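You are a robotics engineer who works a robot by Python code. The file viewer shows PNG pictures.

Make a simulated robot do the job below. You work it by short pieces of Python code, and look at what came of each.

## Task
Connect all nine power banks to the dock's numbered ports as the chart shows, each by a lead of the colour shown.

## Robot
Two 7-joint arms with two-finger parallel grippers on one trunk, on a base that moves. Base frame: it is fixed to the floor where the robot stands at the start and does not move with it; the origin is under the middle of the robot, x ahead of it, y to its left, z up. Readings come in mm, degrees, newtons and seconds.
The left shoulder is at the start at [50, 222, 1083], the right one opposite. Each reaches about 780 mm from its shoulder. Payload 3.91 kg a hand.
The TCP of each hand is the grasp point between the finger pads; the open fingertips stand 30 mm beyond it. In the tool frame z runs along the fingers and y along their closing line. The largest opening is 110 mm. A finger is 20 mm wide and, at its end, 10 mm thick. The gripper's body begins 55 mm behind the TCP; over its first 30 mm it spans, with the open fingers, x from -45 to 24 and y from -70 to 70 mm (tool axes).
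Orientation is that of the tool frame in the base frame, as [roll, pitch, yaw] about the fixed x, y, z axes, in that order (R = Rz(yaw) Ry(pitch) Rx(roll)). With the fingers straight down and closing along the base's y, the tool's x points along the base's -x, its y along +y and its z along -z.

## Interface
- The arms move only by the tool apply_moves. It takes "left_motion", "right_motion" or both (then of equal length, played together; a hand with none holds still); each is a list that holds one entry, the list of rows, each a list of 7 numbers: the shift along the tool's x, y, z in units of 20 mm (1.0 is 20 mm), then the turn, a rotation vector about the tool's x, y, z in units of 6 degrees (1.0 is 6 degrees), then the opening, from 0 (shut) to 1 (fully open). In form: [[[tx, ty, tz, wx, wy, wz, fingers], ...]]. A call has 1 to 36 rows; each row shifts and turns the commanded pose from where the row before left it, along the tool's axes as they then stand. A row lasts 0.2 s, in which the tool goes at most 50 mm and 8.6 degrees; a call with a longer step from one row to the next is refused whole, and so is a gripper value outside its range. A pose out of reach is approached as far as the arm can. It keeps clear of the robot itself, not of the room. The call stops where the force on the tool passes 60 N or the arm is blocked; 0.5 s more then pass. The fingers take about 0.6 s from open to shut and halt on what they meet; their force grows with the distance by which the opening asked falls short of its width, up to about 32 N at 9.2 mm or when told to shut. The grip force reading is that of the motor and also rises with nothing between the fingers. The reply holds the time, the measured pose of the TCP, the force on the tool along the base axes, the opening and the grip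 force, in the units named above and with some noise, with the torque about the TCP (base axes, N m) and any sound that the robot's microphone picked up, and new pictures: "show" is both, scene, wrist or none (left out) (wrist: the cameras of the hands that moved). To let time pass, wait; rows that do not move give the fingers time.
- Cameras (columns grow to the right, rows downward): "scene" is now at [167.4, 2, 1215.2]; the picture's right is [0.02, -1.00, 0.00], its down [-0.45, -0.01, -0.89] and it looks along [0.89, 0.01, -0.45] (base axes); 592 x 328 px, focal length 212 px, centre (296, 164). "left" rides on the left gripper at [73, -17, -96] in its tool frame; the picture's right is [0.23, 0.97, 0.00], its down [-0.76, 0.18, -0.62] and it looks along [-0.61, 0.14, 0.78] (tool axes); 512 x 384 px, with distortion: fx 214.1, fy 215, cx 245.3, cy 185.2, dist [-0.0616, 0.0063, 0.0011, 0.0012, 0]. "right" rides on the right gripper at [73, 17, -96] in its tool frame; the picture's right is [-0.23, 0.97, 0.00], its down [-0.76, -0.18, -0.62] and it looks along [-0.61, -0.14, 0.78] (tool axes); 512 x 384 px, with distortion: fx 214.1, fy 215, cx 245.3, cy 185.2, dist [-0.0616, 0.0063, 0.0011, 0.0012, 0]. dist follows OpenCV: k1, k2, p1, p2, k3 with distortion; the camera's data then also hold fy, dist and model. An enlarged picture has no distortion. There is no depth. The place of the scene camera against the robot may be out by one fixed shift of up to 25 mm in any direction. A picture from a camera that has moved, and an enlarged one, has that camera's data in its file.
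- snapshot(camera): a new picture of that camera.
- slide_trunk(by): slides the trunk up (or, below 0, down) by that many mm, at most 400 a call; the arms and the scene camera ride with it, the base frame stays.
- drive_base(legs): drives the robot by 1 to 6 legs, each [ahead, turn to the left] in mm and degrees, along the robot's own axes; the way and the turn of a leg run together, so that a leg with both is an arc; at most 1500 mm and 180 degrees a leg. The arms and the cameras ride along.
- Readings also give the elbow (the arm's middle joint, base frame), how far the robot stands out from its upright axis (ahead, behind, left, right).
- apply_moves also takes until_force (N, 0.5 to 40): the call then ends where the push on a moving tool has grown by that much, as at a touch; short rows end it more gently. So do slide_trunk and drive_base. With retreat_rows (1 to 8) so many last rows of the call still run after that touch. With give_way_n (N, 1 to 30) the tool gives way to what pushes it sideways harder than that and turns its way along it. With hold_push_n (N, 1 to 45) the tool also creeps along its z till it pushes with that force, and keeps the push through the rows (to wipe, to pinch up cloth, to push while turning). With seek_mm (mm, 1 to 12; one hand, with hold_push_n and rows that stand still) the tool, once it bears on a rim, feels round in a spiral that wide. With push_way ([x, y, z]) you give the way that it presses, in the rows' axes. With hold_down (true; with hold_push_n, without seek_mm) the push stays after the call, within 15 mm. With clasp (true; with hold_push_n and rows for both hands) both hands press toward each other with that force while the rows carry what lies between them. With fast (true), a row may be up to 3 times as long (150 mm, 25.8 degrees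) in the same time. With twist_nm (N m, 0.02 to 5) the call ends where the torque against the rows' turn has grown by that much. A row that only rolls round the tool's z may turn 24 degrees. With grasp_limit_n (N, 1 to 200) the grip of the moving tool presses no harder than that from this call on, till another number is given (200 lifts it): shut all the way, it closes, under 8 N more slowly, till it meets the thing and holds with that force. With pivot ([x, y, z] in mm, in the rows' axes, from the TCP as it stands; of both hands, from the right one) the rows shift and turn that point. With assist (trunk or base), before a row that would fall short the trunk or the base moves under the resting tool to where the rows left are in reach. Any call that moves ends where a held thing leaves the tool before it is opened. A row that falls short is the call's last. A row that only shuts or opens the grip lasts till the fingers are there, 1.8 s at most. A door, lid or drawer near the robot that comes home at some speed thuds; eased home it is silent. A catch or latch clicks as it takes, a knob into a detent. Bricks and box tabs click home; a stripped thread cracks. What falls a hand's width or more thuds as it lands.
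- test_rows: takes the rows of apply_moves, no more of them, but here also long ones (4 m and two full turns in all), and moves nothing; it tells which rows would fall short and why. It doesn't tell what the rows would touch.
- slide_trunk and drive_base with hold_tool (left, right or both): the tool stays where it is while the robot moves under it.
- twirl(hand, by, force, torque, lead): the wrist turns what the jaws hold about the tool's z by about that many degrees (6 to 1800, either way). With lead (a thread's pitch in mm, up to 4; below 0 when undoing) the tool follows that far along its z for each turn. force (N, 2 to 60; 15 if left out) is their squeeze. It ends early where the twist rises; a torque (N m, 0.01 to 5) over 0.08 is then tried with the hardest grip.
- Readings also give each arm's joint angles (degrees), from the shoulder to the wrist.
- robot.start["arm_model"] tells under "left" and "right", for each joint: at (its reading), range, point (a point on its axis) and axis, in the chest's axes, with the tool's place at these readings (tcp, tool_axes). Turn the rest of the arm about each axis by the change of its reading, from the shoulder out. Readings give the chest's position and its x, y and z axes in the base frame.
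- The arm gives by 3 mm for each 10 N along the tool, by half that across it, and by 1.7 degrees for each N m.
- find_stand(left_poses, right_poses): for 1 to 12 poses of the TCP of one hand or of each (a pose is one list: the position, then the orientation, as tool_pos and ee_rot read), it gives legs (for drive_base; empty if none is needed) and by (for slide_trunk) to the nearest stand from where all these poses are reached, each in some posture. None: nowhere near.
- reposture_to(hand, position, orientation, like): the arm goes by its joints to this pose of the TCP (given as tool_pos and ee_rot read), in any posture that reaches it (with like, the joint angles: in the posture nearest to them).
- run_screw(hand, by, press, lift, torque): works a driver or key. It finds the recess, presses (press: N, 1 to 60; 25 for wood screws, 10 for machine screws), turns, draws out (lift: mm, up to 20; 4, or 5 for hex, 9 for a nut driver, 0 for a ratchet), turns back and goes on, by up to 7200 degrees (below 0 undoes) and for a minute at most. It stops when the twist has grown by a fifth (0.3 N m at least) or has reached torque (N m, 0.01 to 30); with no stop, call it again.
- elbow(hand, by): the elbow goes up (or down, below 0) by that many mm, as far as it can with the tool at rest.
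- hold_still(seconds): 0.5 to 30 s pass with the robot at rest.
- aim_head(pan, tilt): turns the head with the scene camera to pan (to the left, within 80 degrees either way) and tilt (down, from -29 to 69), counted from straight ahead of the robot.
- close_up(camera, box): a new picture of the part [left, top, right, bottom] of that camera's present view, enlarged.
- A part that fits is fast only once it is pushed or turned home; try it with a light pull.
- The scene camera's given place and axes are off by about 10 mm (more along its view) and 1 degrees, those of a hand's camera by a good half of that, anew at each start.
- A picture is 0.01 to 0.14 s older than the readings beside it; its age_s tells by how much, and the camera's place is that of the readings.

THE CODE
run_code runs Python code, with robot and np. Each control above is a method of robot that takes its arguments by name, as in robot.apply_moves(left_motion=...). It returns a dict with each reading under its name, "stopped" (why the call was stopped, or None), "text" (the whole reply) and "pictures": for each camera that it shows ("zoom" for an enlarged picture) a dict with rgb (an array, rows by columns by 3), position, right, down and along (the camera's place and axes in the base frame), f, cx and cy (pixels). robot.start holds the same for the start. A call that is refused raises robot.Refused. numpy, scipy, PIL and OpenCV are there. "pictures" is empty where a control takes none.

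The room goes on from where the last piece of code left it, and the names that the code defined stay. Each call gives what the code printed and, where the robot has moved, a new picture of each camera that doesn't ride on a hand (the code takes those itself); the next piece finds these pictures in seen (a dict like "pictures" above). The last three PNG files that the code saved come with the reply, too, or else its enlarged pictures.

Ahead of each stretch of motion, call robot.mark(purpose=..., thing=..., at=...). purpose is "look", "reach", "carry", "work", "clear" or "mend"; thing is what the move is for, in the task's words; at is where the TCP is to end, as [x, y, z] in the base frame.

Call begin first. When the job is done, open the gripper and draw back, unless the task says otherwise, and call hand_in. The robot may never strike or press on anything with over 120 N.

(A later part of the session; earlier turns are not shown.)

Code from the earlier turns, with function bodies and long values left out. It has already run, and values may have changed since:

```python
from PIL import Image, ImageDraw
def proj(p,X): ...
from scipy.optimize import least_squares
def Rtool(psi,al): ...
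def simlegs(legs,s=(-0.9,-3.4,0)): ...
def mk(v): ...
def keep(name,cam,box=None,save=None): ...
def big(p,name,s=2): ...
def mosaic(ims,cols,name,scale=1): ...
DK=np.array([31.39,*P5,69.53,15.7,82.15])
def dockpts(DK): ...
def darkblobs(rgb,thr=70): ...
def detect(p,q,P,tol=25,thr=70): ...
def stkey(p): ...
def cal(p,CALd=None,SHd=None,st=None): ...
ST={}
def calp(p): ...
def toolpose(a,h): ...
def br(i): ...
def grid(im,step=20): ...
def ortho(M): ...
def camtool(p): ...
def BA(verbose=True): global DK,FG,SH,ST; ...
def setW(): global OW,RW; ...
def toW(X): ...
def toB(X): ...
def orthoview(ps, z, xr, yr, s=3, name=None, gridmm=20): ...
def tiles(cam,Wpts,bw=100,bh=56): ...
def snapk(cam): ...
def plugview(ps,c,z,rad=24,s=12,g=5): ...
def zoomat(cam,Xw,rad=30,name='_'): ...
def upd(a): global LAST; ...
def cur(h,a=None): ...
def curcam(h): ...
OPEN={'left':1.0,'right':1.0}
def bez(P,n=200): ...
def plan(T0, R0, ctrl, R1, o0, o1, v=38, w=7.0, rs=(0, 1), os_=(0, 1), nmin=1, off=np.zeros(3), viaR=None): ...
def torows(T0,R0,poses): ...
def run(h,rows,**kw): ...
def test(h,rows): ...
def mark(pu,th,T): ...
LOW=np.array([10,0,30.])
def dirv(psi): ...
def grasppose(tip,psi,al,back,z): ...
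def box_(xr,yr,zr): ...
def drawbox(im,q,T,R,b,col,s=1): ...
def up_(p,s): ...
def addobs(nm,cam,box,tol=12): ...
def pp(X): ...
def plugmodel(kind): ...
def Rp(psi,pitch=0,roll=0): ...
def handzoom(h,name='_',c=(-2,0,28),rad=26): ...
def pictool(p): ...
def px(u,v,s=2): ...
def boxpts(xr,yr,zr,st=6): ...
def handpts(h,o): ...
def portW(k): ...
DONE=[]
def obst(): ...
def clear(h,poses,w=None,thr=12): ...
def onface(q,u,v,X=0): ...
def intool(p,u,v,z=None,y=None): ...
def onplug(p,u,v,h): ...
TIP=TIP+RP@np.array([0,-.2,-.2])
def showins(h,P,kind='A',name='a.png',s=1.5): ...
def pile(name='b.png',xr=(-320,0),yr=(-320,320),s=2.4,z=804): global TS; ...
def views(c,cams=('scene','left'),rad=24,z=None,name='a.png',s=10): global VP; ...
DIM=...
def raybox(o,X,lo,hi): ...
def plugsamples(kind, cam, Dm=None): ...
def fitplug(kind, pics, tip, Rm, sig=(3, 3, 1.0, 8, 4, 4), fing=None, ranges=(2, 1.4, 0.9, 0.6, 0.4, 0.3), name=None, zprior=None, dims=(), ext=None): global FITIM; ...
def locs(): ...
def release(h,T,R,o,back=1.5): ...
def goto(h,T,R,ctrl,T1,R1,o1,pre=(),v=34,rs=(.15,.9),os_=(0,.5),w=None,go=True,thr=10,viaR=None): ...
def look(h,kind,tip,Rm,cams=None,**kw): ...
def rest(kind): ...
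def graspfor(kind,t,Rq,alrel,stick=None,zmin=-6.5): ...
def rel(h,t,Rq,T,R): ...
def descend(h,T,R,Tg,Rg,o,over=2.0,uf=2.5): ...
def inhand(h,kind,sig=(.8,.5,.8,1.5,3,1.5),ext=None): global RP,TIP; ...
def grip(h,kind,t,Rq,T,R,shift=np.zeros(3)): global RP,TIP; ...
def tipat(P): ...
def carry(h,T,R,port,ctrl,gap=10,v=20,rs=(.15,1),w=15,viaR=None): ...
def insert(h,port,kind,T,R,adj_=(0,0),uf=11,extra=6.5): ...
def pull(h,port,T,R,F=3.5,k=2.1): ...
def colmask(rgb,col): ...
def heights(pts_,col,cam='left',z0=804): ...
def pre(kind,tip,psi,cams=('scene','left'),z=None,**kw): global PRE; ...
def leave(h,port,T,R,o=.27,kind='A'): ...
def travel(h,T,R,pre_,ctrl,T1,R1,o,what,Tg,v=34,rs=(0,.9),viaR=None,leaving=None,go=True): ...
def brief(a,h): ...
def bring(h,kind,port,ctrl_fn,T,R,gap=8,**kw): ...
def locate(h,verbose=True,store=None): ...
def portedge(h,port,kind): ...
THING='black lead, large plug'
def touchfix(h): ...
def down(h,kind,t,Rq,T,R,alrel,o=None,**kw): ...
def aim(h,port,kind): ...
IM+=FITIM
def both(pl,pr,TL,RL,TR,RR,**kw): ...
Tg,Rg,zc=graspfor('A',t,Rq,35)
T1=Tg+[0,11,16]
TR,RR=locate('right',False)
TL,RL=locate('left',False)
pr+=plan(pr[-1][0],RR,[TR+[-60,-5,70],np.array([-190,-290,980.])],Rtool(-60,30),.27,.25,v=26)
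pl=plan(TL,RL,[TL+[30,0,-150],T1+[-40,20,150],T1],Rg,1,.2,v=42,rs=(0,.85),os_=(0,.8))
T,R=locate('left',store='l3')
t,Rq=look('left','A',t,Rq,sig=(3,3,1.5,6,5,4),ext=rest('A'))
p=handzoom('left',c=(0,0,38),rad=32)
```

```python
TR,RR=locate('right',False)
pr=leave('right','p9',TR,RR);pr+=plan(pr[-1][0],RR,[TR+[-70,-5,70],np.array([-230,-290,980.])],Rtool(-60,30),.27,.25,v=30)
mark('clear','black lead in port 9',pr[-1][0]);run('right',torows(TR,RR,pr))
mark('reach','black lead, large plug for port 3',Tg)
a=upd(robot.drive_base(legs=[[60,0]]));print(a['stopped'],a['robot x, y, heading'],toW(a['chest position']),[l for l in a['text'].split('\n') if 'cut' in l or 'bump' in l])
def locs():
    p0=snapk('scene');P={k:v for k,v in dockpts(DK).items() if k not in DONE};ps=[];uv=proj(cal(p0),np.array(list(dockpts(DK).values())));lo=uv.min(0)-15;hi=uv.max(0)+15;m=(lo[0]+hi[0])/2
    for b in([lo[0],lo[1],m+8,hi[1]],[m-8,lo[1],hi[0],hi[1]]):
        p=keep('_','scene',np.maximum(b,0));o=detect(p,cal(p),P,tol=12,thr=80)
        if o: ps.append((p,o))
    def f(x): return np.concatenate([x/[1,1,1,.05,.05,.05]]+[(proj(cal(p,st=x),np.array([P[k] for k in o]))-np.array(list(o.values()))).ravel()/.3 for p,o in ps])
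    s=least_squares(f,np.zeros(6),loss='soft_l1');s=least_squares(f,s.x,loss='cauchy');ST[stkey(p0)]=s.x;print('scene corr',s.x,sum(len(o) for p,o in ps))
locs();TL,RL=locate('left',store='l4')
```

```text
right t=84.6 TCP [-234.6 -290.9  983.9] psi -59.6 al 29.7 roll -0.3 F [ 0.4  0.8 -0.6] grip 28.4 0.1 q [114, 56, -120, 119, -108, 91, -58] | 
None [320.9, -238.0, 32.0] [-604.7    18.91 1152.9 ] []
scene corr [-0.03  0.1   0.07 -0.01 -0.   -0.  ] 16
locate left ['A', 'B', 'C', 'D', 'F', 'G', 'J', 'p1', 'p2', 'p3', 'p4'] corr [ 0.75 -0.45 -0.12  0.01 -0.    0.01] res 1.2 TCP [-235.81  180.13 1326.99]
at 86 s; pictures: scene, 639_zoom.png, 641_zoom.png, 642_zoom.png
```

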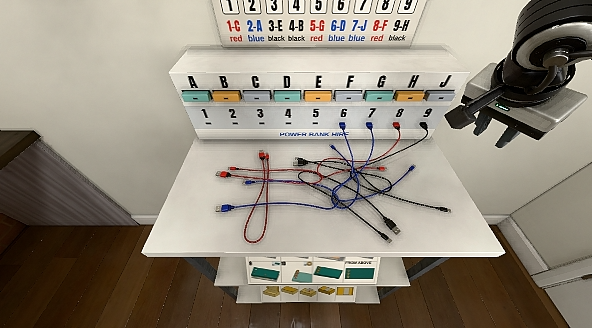

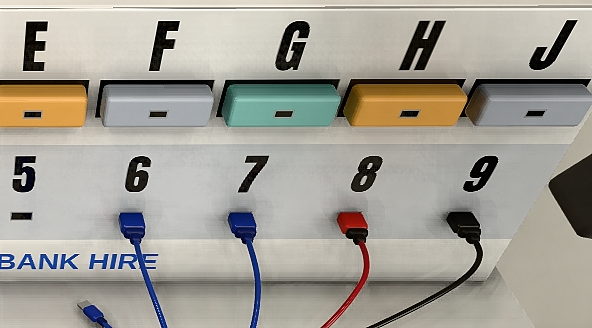

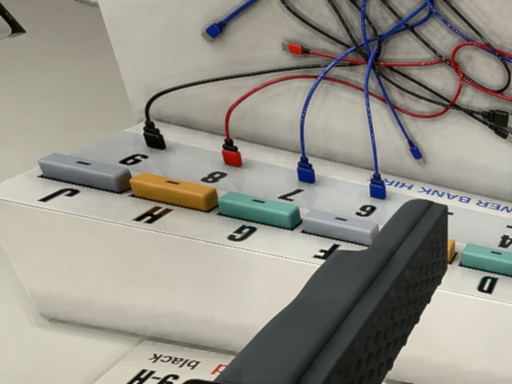

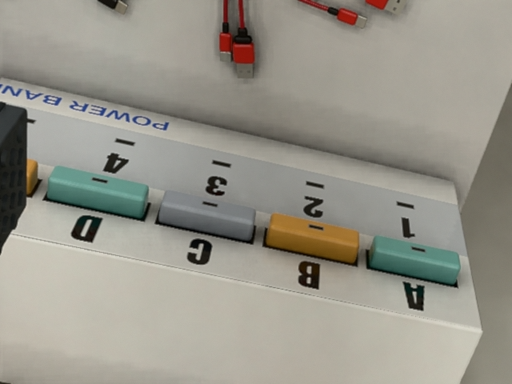

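```python
t,Rq=np.array([-97.2,59.8,802.2]),Rp(90.5,6)
Tg,Rg,zc=graspfor('A',t,Rq,35);T1=Tg+[0,11,17]
travel('left',TL,RL,[],[TL+[20,0,-150],T1+[-40,20,150]],T1,Rg,.2,'black lead, large plug for port 3',Tg,v=42,rs=(0,.85))
T,R=locate('left',store='l5');BA();setW();T,R=locate('left')
t,Rq=look('left','A',t,Rq,sig=(3,3,1.5,6,5,4),ext=rest('A'));rel('left',t,Rq,T,R)
p=handzoom('left',c=(0,0,38),rad=32);Image.fromarray(br(up_(p,1.5))).save('b.png')
```

```text
clearance {} of 19
left t=90.1 TCP [-97.2  37.1 848.5] psi 90.5 al 28.8 roll 0.1 F [ 0.4 -0.5 -0.2] grip 22.0 0.1 q [85, -16, -123, 39, -84, 90, -35] | 
locate left ['p5'] corr [ 0.11 -0.98 -0.03  0.    0.    0.01] res 0.0 TCP [-96.78  35.31 849.27]
DK [ 31.67 847.93  67.63 859.98  71.89  16.02  84.85] +- [0.06 0.35 0.25 0.38 0.06 0.09 0.1 ]
scene [-2.55  5.65 17.71 -0.55  0.    0.27] [-7.23 27.56 -8.38]
left [ 0.66 -2.45 -8.69 -0.14  0.1  -0.69] +- [0.22 0.33 0.45 0.06 0.06 0.05]
right [-0.15  0.52  4.08 -0.69 -0.45  0.41] +- [0.19 0.3  0.34 0.05 0.06 0.04]
FG [ 9.62 55.57 29.75]
{'s1a': 0.2, 's1b': 0.15, 's2a': 0.15, 's2b': 0.14, 'l1a': 0.11, 'l1b': 0.11, 'r1a': 0.12, 'r1b': 0.09, 'l2a': 0.11, 'l2b': 0.11, 'r2a': 0.12, 'r2b': 0.13, 'r3a': 0.15, 'r3b': 0.07, 'r4_0': 0.11, 'r4_1': 0.08, 'r5_0': 0.02, 'r6_0': 0.01, 'r7_0': 0.06, 'r7_1': 0.03, 'r8_0': 0.06, 'r8_1': 0.03, 'r9_0': 0.05, 'r9_1': 0.34, 'r9_2': 2.71, 'r10_0': 0.03, 'r10_1': 0.06, 'r10_2': 0.08, 'l3_0': 0.15, 'l3_1': 0.1, 'l4_0': 0.21, 'l4_1': 0.12, 'l5_0': 0.02, 'fing': 1.41}
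station max [1.78 1.08 1.56 0.05 0.04 0.06]
locate left ['p5'] corr [ 0.22 -0.69  0.11  0.    0.    0.  ] res 0.0 TCP [-97.19  35.57 849.47]
fit A tip [-96.43  60.09 802.05] psi,pitch(down+),roll [87.94  8.69 -0.11] centre z 804.93 good 73/78 {}
low corner in plug frame [-21.1    0.16  13.27] front corner [-5.25  0.96 25.45] low z 818.4 rel [  2.89 -37.49  -0.29]
at 90 s; pictures: scene, a.png, b.png
```

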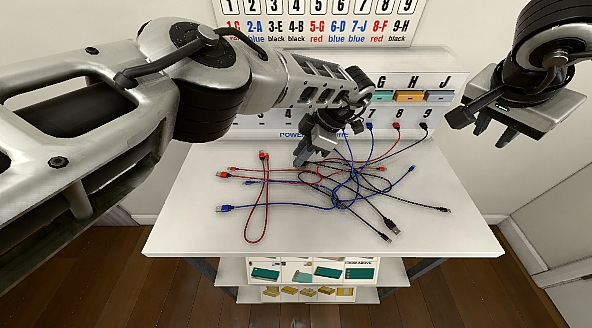

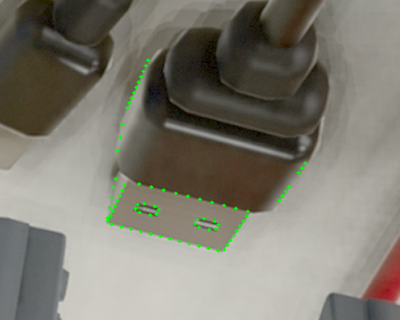

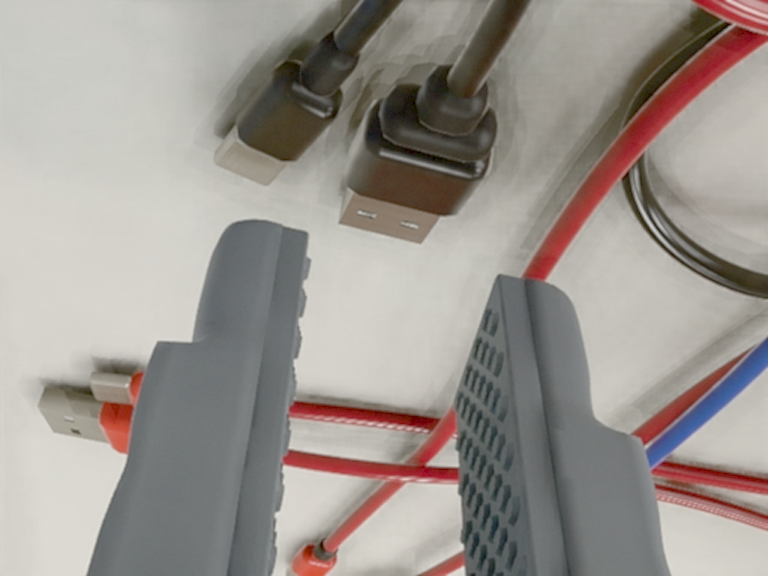

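```python
tc,Rc_=fitplug('C',[zoomat('left',[-79,46,803],14)],[-76.8,54.8,802.6],Rp(71),sig=(2,2,.6,5,3,3),ext=rest('C'),dims=('ol','ow','oh','orr','ml'),name='a.png')
PH=zoomat('left',[-80,44,803],13);Image.fromarray(grid(br(up_(PH,1.6)))).save('b.png')
```

```text
fit C tip [-76.31  55.18 802.42] psi,pitch(down+),roll [72.36  3.06  0.8 ] centre z 803.12 good 50/58 {'ol': 13.57, 'ow': 4.64, 'oh': 1.6, 'orr': 1.96, 'ml': 6.15}
at 90 s; pictures: a.png, b.png
```

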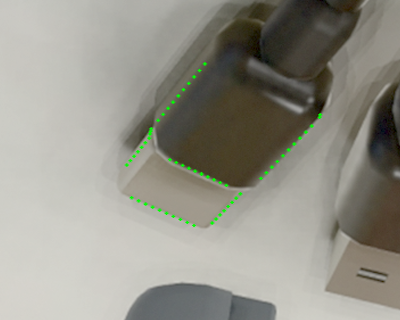

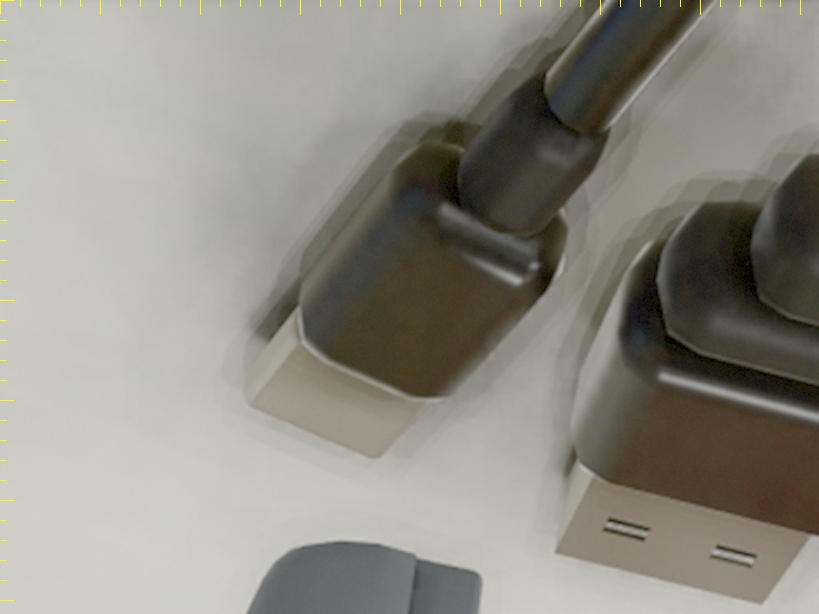

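```python
Tg,Rg,zc=graspfor('A',t,Rq,35)
Tp=np.array([-96.3,41.5,805.3])-Rg@LOW
mark('work','black lead, small plug slid aside',Tp)
a=descend('left',T,R,Tp,Rg,.2,over=2.6,uf=3)
T,R=locate('left',False);print('low',T+R@LOW)
p=handzoom('left',c=(0,0,34),rad=32);i1=br(up_(p,1.2));Image.fromarray(i1).save('a.png')
```

```text
left t=91.9 TCP [-97.2  37.2 837.5] psi 87.9 al 26.8 roll -0.0 F [ 0.7 -1.2  0.6] grip 22.0 0.1 q [85, -15, -123, 42, -85, 87, -35] | stopped in row 6 (left hand): the force on the tool changed by as much
low [-96.48  40.42 806.93]
at 92 s; pictures: scene, a.png
```

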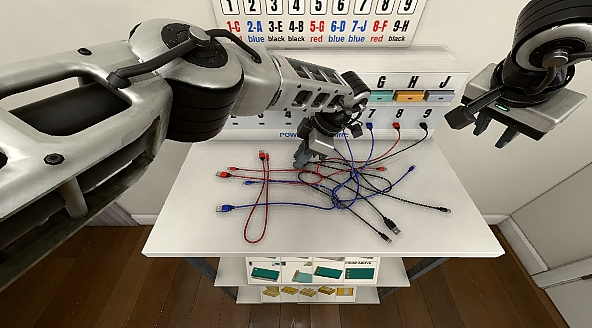

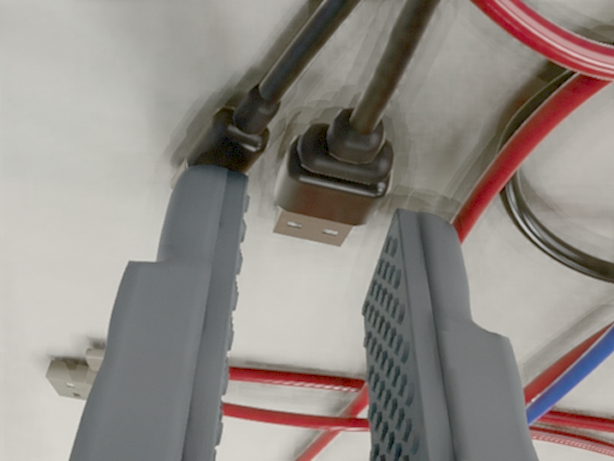

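```python
a=run('left',torows(T,R,[(T+[0,0,-.8],R,o) for o in(.26,.35,.44,.53)]))
T,R=locate('left',False);print('low',T+R@LOW)
p=handzoom('left',c=(0,0,34),rad=42);i1=br(up_(p,1.2));Image.fromarray(i1).save('a.png')
```

```text
left t=93.4 TCP [-97.1  37.3 837.1] psi 88.0 al 26.4 roll -0.1 F [0.2 0.1 0.5] grip 58.8 0.0 q [85, -14, -123, 42, -85, 87, -35] | 
low [-96.04  40.83 806.48]
at 94 s; pictures: scene, a.png
```

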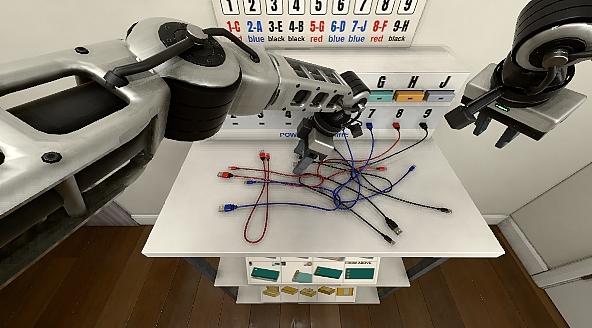

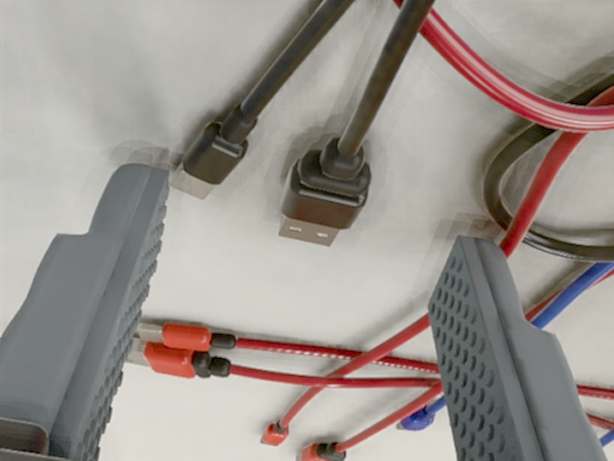

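```python
DIM['C'].update(ml=6.7,ol=14,ow=4.8,oh=2.9,orr=1.9)
T,R=touchless=pictool(snapk('left'))
t,Rq=look('left','A',t,Rq,sig=(3,3,1.5,6,5,4),ext=rest('A'));i1=FITIM[0]
PH=zoomat('left',[-88,38,803],30)
o=orthoview([PH],803.5,(-125,-55),(0,75),10,'a.png',5)
```

```text
fit A tip [-96.07  59.28 802.22] psi,pitch(down+),roll [88.01  8.02 -0.23] centre z 804.88 good 76/80 {}
at 94 s; pictures: a.png
```

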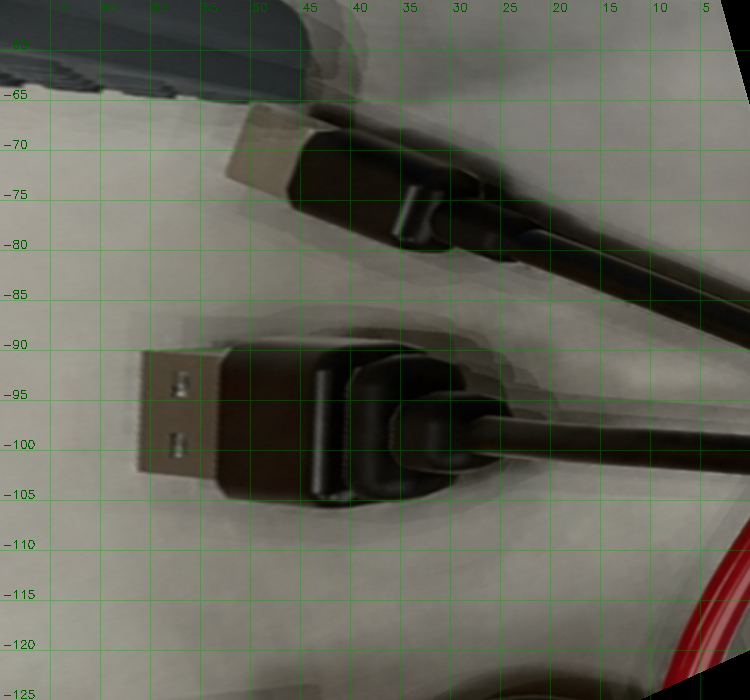

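```python
Tg,Rg,zc=graspfor('A',t,Rq,35);fw=dirv(88)
mark('reach','black lead, large plug for port 3',Tg)
ps=[(T+[0,2,3],Rg,.45),(Tg+fw*19+[0,0,9.5],Rg,.3),(Tg+fw*23+[0,0,9],Rg,.19),(Tg+fw*23+[0,0,6],Rg,.19),(Tg+fw*22+[0,0,2.5],Rg,.19),(Tg+fw*17+[0,0,1.5],Rg,.19),(Tg+fw*9+[0,0,1.3],Rg,.19),(Tg+fw*3+[0,0,1.3],Rg,.19),(Tg+[0,0,1.3],Rg,.19)]
a=run('left',torows(T,R,ps))
T,R=locate('left');t,Rq=look('left','A',t,Rq,sig=(3,3,1.5,6,5,4),ext=rest('A'));rel('left',t,Rq,T,R)
p=handzoom('left',c=(0,0,34),rad=32);Image.fromarray(br(up_(p,1.2))).save('b.png')
```

```text
left t=95.7 TCP [-95.4  27.  833.5] psi 88.3 al 27.4 roll -0.3 F [-0.6  3.8  5.6] grip 20.6 0.0 q [82, -17, -120, 36, -90, 89, -37] | 
locate left ['p5'] corr [-0.05  0.43 -0.04 -0.   -0.   -0.  ] res 0.0 TCP [-96.5   24.9  835.44]
fit A tip [-96.36  59.08 801.78] psi,pitch(down+),roll [88.48  7.32  0.  ] centre z 804.20 good 69/75 {}
low corner in plug frame [-29.27  -0.98  -1.31] front corner [-12.85  -1.03  10.11] low z 804.2 rel [ -0.18 -34.81  -0.37]
at 96 s; pictures: scene, a.png, b.png
```

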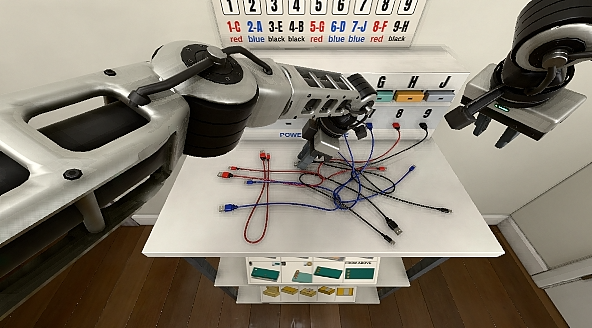

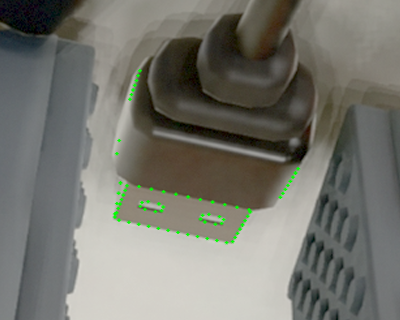

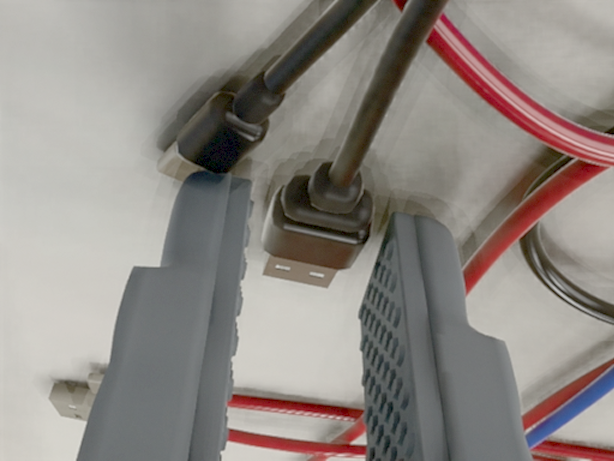

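```python
PH=zoomat('left',[-86,25,803],28)
o=orthoview([PH],803.8,(-115,-55),(-10,65),10,'a.png',5)
print(T+R@[10,-10.3,30],T+R@[10,-20.3,30])
```

```text
[-85.86  29.53 804.28] [-75.86  29.21 804.34]
at 96 s; pictures: a.png
```

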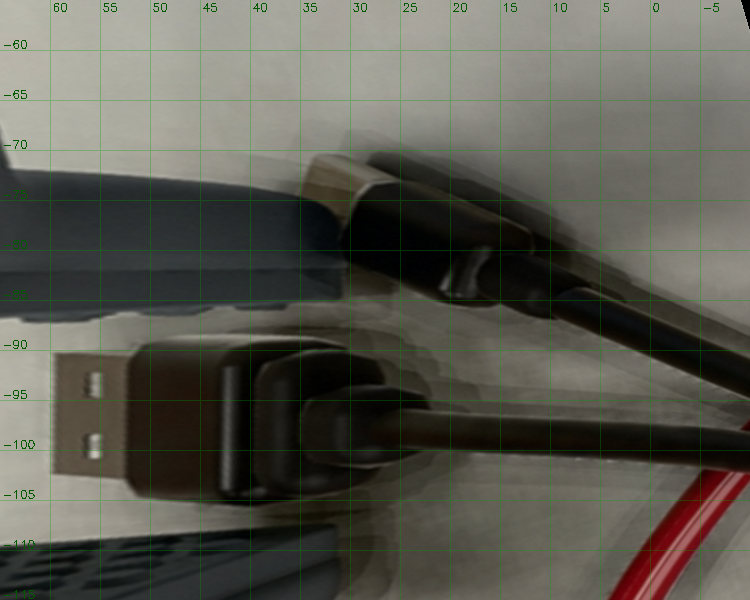

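```python
ps=[(T+[0,0,3.4],R,.19),(T+[-2.4,0,3.4],R,.155),(T+[-2.4,-.6,1],R,.155)]+[(T+[-2.4,-.6,-z],R,.155) for z in(.8,2,3.2,4.4)]
a=run('left',torows(T,R,ps[:2]));a=run('left',torows(ps[1][0],R,ps[2:]),until_force=3.5)
T,R=locate('left');t,Rq=look('left','A',t,Rq,sig=(3,3,1.5,6,5,4),ext=rest('A'));rel('left',t,Rq,T,R)
p=handzoom('left',c=(0,0,34),rad=32);Image.fromarray(br(up_(p,1.2))).save('b.png')
```

```text
left t=96.7 TCP [-98.2  25.1 835.4] psi 87.6 al 26.9 roll -0.2 F [ 1.1 -0.2  3.6] grip 17.0 0.3 q [83, -16, -119, 39, -89, 89, -36] | 
left t=97.8 TCP [-98.2  24.8 835.4] psi 87.6 al 27.0 roll 0.0 F [-1.3  0.2  1.1] grip 16.8 0.1 q [82, -16, -119, 38, -89, 89, -36] | stopped in row 3 (left hand): the force on the tool changed by as much
locate left ['p5'] corr [-0.03  0.   -0.03  0.   -0.   -0.  ] res 0.0 TCP [-98.83  24.69 835.78]
fit A tip [-96.1   58.27 802.56] psi,pitch(down+),roll [83.56  6.95 -4.38] centre z 804.86 good 31/36 {}
low corner in plug frame [-29.01  -0.62  -1.63] front corner [-12.46  -0.22   9.59] low z 804.5 rel [  1.41 -34.13   4.64]
at 98 s; pictures: scene, a.png, b.png
```

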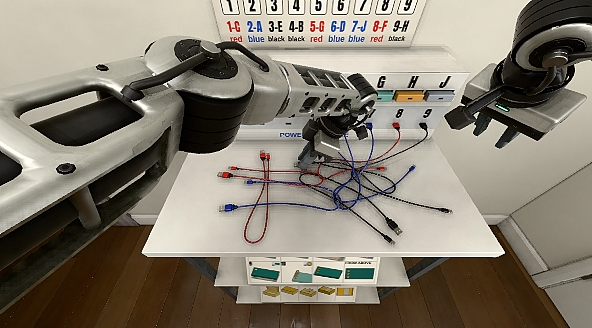

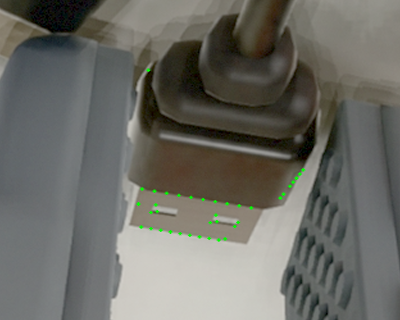

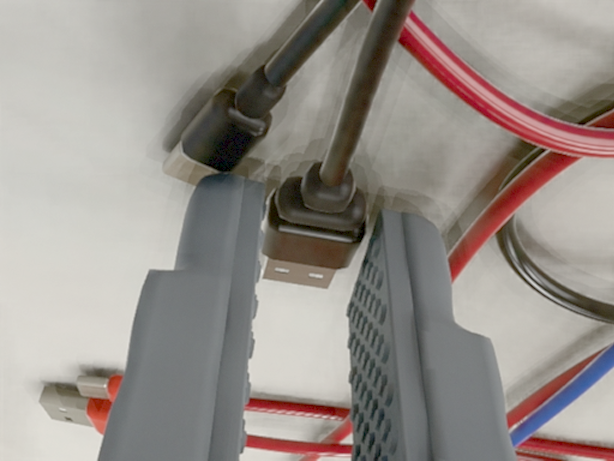

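```python
t,Rq=np.array([-96.8,59.1,802.1]),Rp(88,8);Tg,Rg,zc=graspfor('A',t,Rq,35)
mark('mend','black lead, large plug for port 3',Tg)
ps=[(T+[.5,0,2.5],Rg,.185),(Tg+fw*7+[0,0,7],Rg,.185),(Tg+fw*11+[0,0,4],Rg,.185),(Tg+fw*11+[0,0,.3],Rg,.185),(Tg+fw*9+[0,0,0],Rg,.185),(Tg+fw*4+[0,0,0],Rg,.185),(Tg+fw*-.5+[0,0,0],Rg,.185)]
a=run('left',torows(T,R,ps))
T,R=locate('left');t,Rq=look('left','A',t,Rq,sig=(3,3,1.5,6,5,4),ext=rest('A'));rel('left',t,Rq,T,R)
p=handzoom('left',c=(0,0,34),rad=32);Image.fromarray(br(up_(p,1.2))).save('b.png')
```

```text
left t=99.5 TCP [-97.1  27.4 832.5] psi 88.2 al 27.4 roll -0.2 F [1.8 1.4 5.6] grip 20.8 0.3 q [82, -17, -120, 36, -90, 89, -36] | 
locate left ['p5'] corr [-0.45 -0.36 -0.52  0.   -0.01  0.  ] res 0.0 TCP [-96.73  25.69 832.24]
fit A tip [-96.37  56.97 802.24] psi,pitch(down+),roll [88.59 14.89 -2.25] centre z 807.12 good 67/71 {}
low corner in plug frame [-25.2   -0.22  -8.01] front corner [-10.38  -0.79   5.41] low z 801.0 rel [ -2.21 -42.13   2.86]
at 100 s; pictures: scene, a.png, b.png
```

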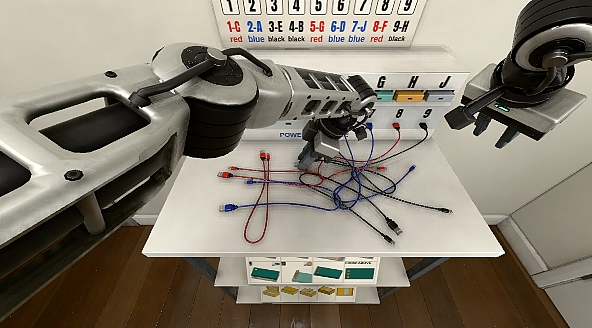

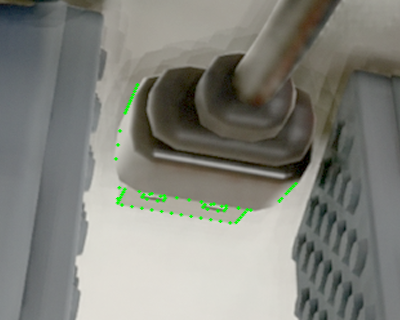

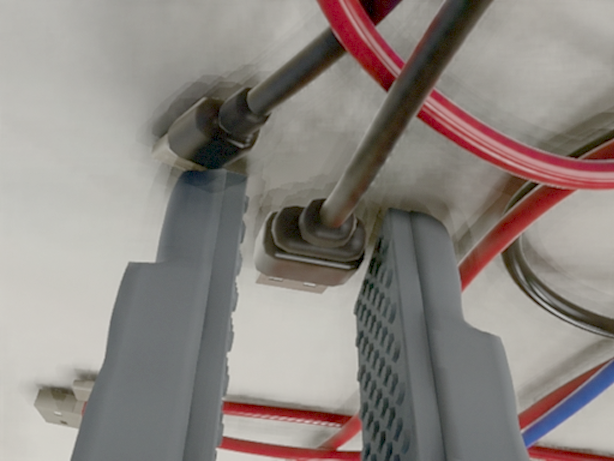

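```python
R1=Rtool(88.2,22);lo=T+R@LOW
ps=[(lo-fw*2+[0,0,1.5]-Rtool(88.2,24.5)@LOW,Rtool(88.2,24.5),.185),(lo-fw*4.5+[0,0,1.8]-R1@LOW,R1,.185)]
a=run('left',torows(T,R,ps))
T,R=locate('left');t,Rq=look('left','A',t,Rq,sig=(3,3,1.5,6,6,4),ext=rest('A'));rel('left',t,Rq,T,R)
p=handzoom('left',c=(0,0,34),rad=32);Image.fromarray(br(up_(p,1.2))).save('b.png')
```

```text
left t=100.5 TCP [-95.9  22.3 833.2] psi 88.0 al 22.0 roll -0.2 F [-0.2  2.2  2.6] grip 20.8 0.4 q [83, -13, -117, 42, -88, 86, -35] | 
locate left ['p5'] corr [ 0.39  0.35  0.44 -0.    0.01 -0.  ] res 0.0 TCP [-97.4   21.92 834.55]
fit A tip [-96.66  56.26 802.4 ] psi,pitch(down+),roll [88.32 13.99 -3.2 ] centre z 806.99 good 66/69 {}
low corner in plug frame [-31.6    0.09  -7.27] front corner [-15.4   -0.65   4.44] low z 803.0 rel [ -2.63 -35.85   3.96]
at 100 s; pictures: scene, a.png, b.png
```

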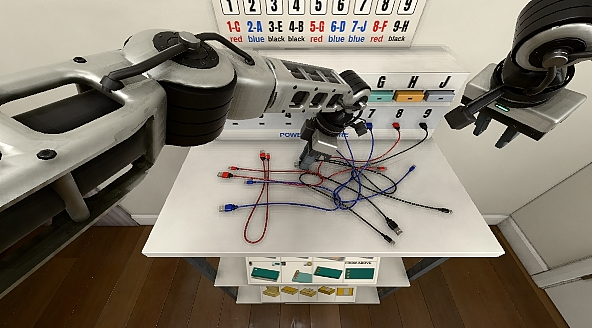

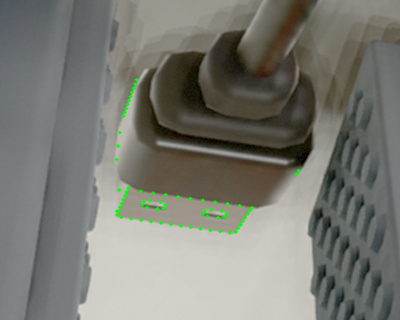

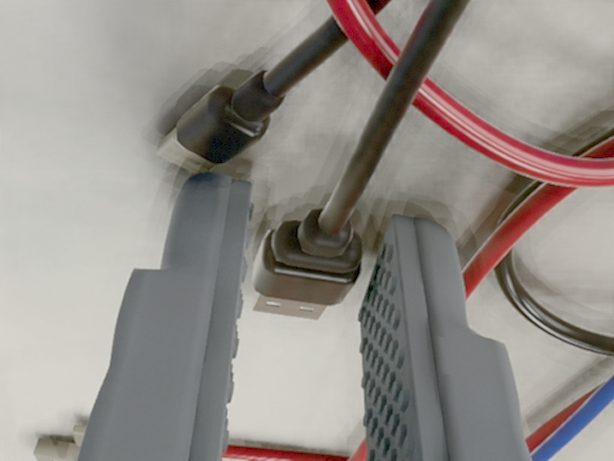

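```python
def bring(h,kind,port,ctrl_fn,T,R,gap=8,**kw):
    P=portW(port);t0=T+R@TIP;i1=FITIM[0]
    mark('carry',THING+' to '+port.replace('p','port '),tipat(P+[-gap,0,0])[0])
    if carry(h,T,R,port,ctrl_fn(t0,P),gap=gap,**kw) is None: return T,R
    T,R=aim(h,port,kind);mosaic([i1,np.array(Image.open('a.png'))[:,:400],np.array(Image.open('a.png'))[:,400:]],3,'a.png');return T,R
T,R=grip('left','A',t,Rq,T,R)
T,R=bring('left','A','p3',lambda t0,P:[t0+[0,3,45],P+[-60,-15,8]],T,R,rs=(.1,.95))
```

```text
left t=101.0 TCP [-95.7  22.1 833.7] psi 88.1 al 21.9 roll 0.1 F [0.8 0.1 3.7] grip 14.9 31.8 q [83, -13, -117, 42, -88, 86, -35] | 
fit A tip [-96.13  56.03 802.96] psi,pitch(down+),roll [88.12 13.75 -2.14] centre z 807.48 good 36/36 {}
low corner in plug frame [-31.61   0.16  -7.13] front corner [-15.36  -0.32   4.52] low z 803.6 rel [ -1.68 -35.63   2.78]
clearance {('fing', 'table'): (8.4, 0)} of 18
left t=105.0 TCP [-50.7 143.5 881.2] psi 0.2 al 35.8 roll 2.2 F [-1.  -1.2 -0.4] grip 14.9 31.9 q [99, 24, -126, 95, -127, 52, -89] | 
locate left ['p1', 'p2', 'p4', 'p5'] corr [ 1.57 -0.82 -0.55  0.02 -0.04 -0.03] res 1.2 TCP [-51.43 143.32 881.7 ]
port offset y -1.24 z 1.36 (spread 0.02 0.04)
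port offset y -1.23 z 1.34 (spread 0.02 0.04)
fit A tip [ -9.69 143.32 859.58] psi,pitch(down+),roll [-0.36 -0.37 -0.57] centre z 859.46 good 32/35 {}
low corner in plug frame [-31.55  -0.38  -7.05] front corner [-15.23  -0.76   4.5 ] low z 852.3 rel [ -1.32 -35.28   3.4 ]
tip [-9.69 -0.46 -0.4 ] [-0.36 -0.37 -0.57]
at 106 s; pictures: scene, a.png
```

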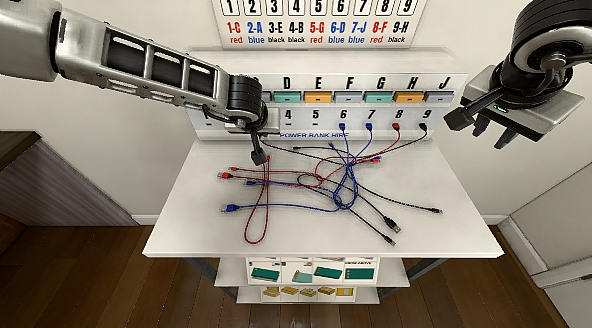

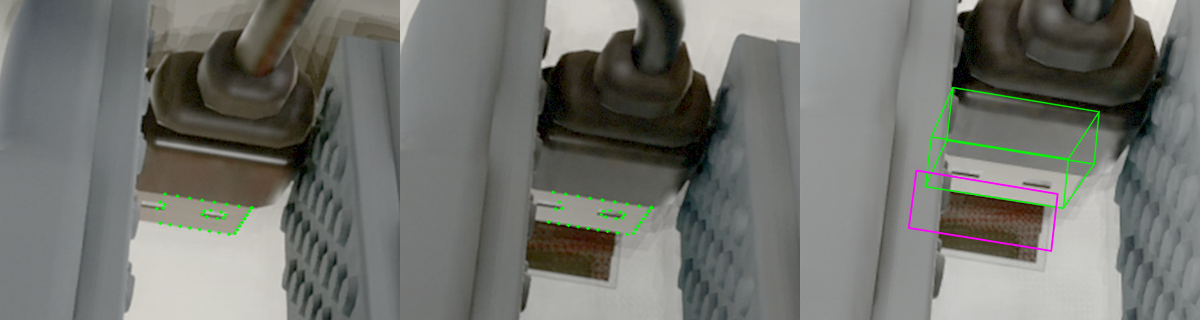

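```python
def settle(h):
    import time as _t
    k=stkey(snapk(h))
    for i in range(8):
        _t.sleep(.4);k2=stkey(snapk(h))
        if k2==k: return i
        k=k2
print(settle('left'));T,R=aim('left','p3','A')
```

```text
0
locate left ['p1', 'p2', 'p4', 'p5'] corr [ 1.56 -0.86 -0.55  0.03 -0.05 -0.03] res 0.9 TCP [-51.61 143.06 881.64]
port offset y 0.08 z 0.16 (spread 0.06 0.04)
port offset y 0.01 z 0.02 (spread 0.06 0.06)
fit A tip [-10.79 144.41 858.55] psi,pitch(down+),roll [-0.71 -0.37 -0.99] centre z 858.43 good 33/34 {}
low corner in plug frame [-31.5   -0.53  -7.08] front corner [-15.17  -0.9    4.47] low z 851.3 rel [ -1.28 -35.27   3.85]
tip [-10.79   0.63  -1.43] [-0.71 -0.37 -0.99]
at 106 s; pictures: a.png
```

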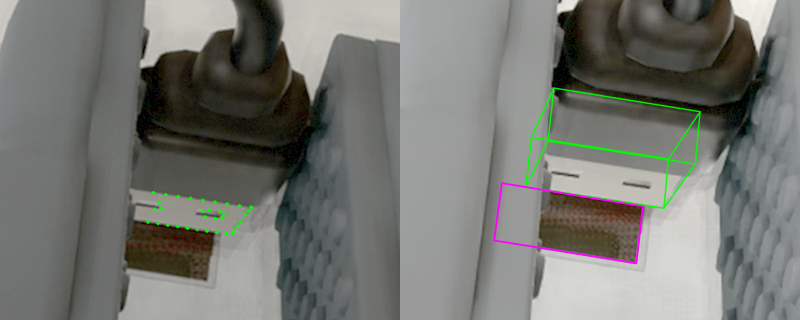

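```python
def enter(h,port,kind,T,R,adj_=(0,0),uf=6,dep=4.5):
    P=portW(port);e=T+R@TIP-P;T1,R1=tipat(P+[0,adj_[0],adj_[1]])
    mark('work',THING+' into '+port.replace('p','port '),T1+[11.5 if kind=='A' else 6.5,0,0])
    xs=np.linspace(e[0],dep,max(3,int(np.ceil((dep-e[0])/2.8)))+1)[1:]
    a=run(h,torows(T,R,[(T1+[x_,0,0],R1,0) for x_ in xs]),until_force=uf);settle(h)
    T,R=locate(h,False);e=T+R@TIP-P;print('tip',e)
    p=zoomat(h,P+[-3,0,0],12);Image.fromarray(br(up_(p,1))).save('b.png');return T,R,e[0]
def home(h,port,kind,T,R,uf=20,extra=8):
    P=portW(port);e=T+R@TIP-P;dep=11.8 if kind=='A' else 6.5;L=dep+extra-e[0];n_=max(2,int(np.ceil(L/2.5)))
    a=run(h,torows(T,R,[(T+[L*(i+1)/n_,0,0],R,0) for i in range(n_)]),until_force=uf)
    T,R=locate(h,False);print('tip',T+R@TIP-P,'torque',RW.T@np.array(a[h+'_wrist_torque']))
    p=zoomat(h,P+[-5,0,0],14);Image.fromarray(br(up_(p,1))).save('a.png');return T,R,'snap' in a['text']
T,R,d=enter('left','p3','A',T,R)
if d>2.5:
    T,R,ok=home('left','p3','A',T,R)
    if ok: T,R=pull('left','p3',T,R,F=4.5)
```

```text
left t=108.4 TCP [-38.6 141.8 881.4] psi 0.8 al 35.0 roll 3.1 F [-1.7 -1.1  0.7] grip 14.8 31.9 q [99, 22, -126, 90, -123, 52, -92] | stopped in row 6 (left hand): the force on the tool changed by as much
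tip [ 1.48 -0.41 -1.1 ]
at 108 s; pictures: scene, b.png
```

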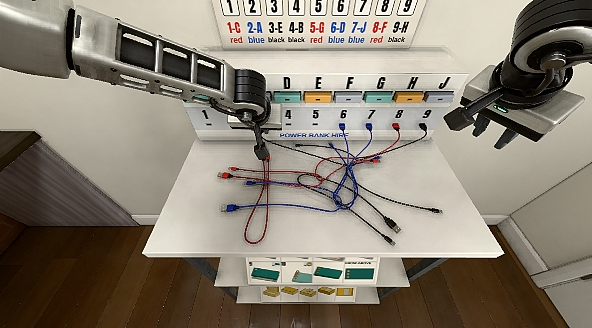

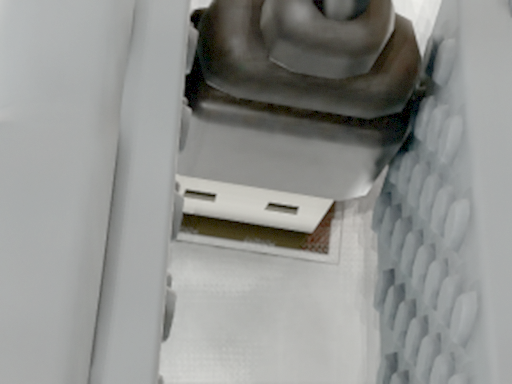

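```python
Tt,Rt=pictool(snapk('left'));camw=toW(calp(snapk('left'))['position']);dv=(Tt+Rt@TIP-camw);dv/=dv[0];TIP=TIP-Rt.T@dv*1.5
ps=[(T+[-.8,.9,1.2],R,0),(T+[.5,1.,1.3],R,0),(T+[2.5,1.,1.3],R,0),(T+[5,1.,1.3],R,0)]
a=run('left',torows(T,R,ps),until_force=6);settle('left')
T,R=locate('left',False);e=T+R@TIP-portW('p3');print('tip',e)
p=zoomat('left',portW('p3')+[-3,0,0],12);Image.fromarray(br(up_(p,1))).save('b.png')
if e[0]>2.5:
    T,R,ok=home('left','p3','A',T,R)
    if ok: T,R=pull('left','p3',T,R,F=4.5)
```

```text
left t=109.5 TCP [-34.7 141.7 882.9] psi 0.6 al 35.0 roll 3.0 F [-5.  -0.7  0.4] grip 14.8 32.2 q [99, 22, -126, 90, -123, 51, -93] | 
tip [3.2  0.17 0.44]
left t=111.3 TCP [-26.3 141.2 883.7] psi 0.8 al 34.1 roll 3.1 F [-22.8   1.6   2.4] grip 14.8 32.5 q [98, 21, -125, 86, -119, 50, -97] | 
    ['heard: snap']
tip [11.59  0.22  0.17] torque [0.03 0.39 0.1 ]
left t=112.1 TCP [-26.4 142.1 881.8] psi 0.7 al 35.3 roll 3.1 F [ 3.1 -1.7 -3.6] grip 14.8 31.8 q [98, 22, -126, 88, -122, 51, -94] | 
moved [-0.56  0.14 -0.66] tip [11.54  0.24  0.34]
at 112 s; pictures: scene, b.png, a.png
```

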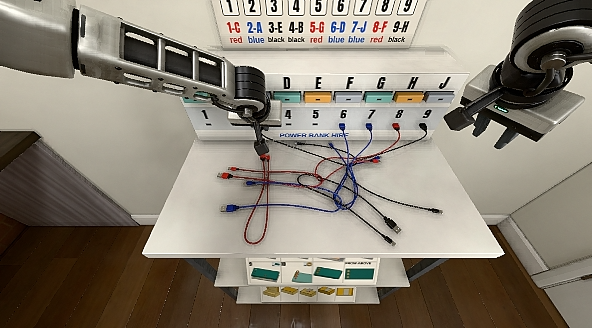

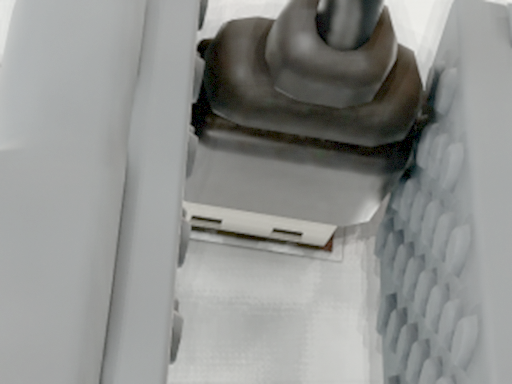

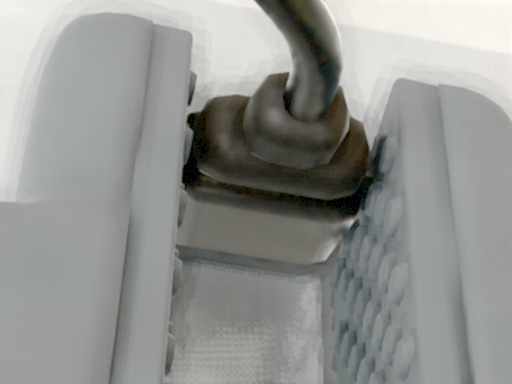

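```python
settle('scene');locs();o=pile();keep('_','right',None,'a.png');
```

```text
scene corr [-0.12  0.14  0.05 -0.    0.01  0.01] 12
at 112 s; pictures: b.png, a.png
```

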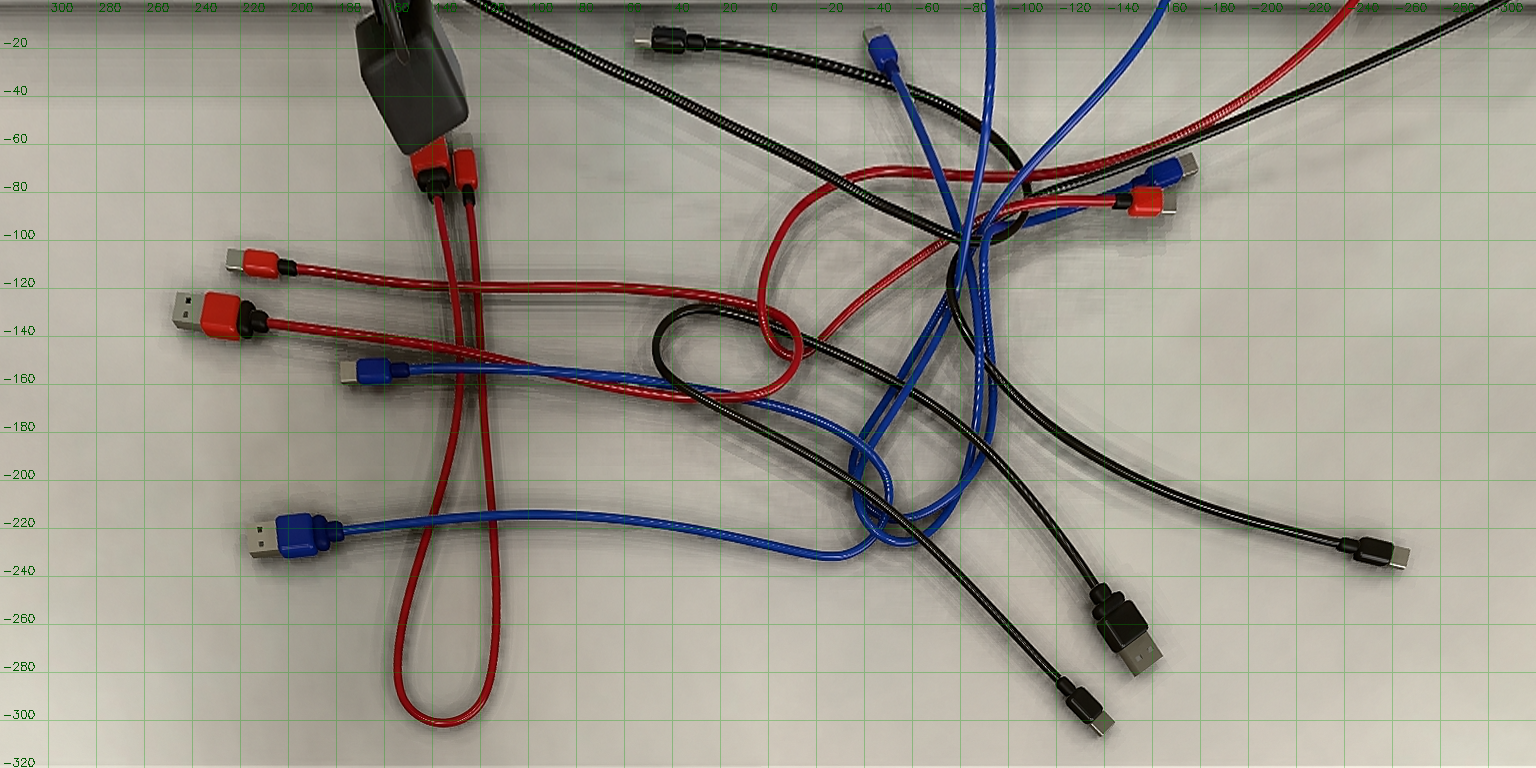

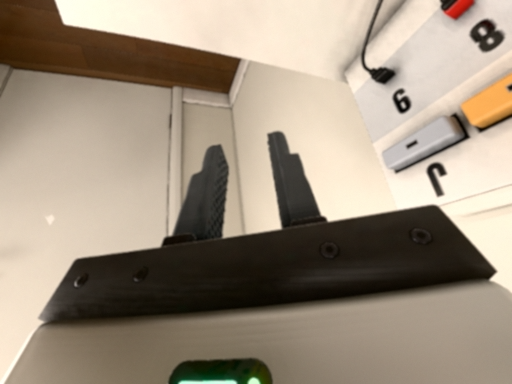

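```python
t,Rq=pre('A',(-130.5,248),85,cams=('scene',),sig=(3,3,1,6,3,1));i0=FITIM[0]
views([(-122,226)],cams=('scene',),rad=32,s=9,z=804,name='b.png')
```

```text
fit A tip [-128.98  246.33  803.71] psi,pitch(down+),roll [80.36  0.38  0.51] centre z 803.84 good 70/73 {}
at 112 s; pictures: a.png, b.png
```

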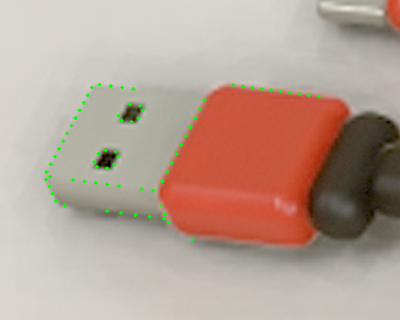

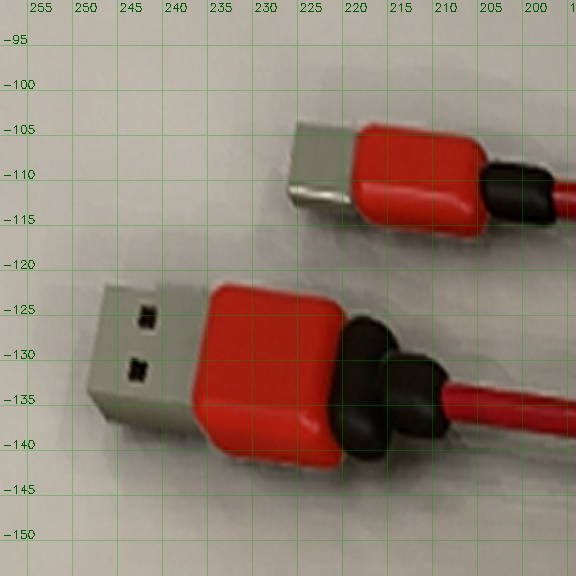

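```python
t,Rq=np.array([-129,246.6,803.7]),Rp(82,.5)
Tg,Rg,zc=graspfor('A',t,Rq,35);T,R=locate('left',False);fw=dirv(82);T1=Tg+fw*12+[0,0,13]
travel('left',T,R,leave('left','p3',T,R),[T+[-60,15,70],T1+[0,-5,90]],T1,Rg,.22,'red lead, large plug for port 5',Tg,v=30,rs=(.05,.85))
THING='red lead, large plug';settle('left')
T,R=locate('left');t,Rq=look('left','A',t,Rq,sig=(3,3,1.5,6,4,3),ext=rest('A'));rel('left',t,Rq,T,R)
o=orthoview([zoomat('left',[-122,226,803],30)],803.5,(-150,-95),(190,260),9,'b.png',5)
```

```text
clearance {} of 18
left t=114.5 TCP [-50.1 142.8 906.5] psi 0.8 al 35.4 roll 3.1 F [ 0.6 -0.4  0.4] grip 29.9 0.0 q [102, 24, -125, 96, -122, 54, -92] | 
left t=118.2 TCP [-135.   223.9  843.2] psi 82.0 al 34.5 roll 0.0 F [-0.3 -0.4  0. ] grip 24.0 0.0 q [91, 20, -122, 86, -104, 88, -28] | 
locate left ['p1', 'p2'] corr [-1.23 -1.02  0.37  0.02 -0.02  0.01] res 0.4 TCP [-134.15  221.05  844.12]
fit A tip [-128.34  247.3   803.33] psi,pitch(down+),roll [79.42  1.84 -0.17] centre z 803.94 good 78/80 {}
low corner in plug frame [-18.48   1.29   9.81] front corner [-2.37  1.98 21.64] low z 813.7 rel [  2.48 -36.29   0.19]
at 118 s; pictures: scene, a.png, b.png
```

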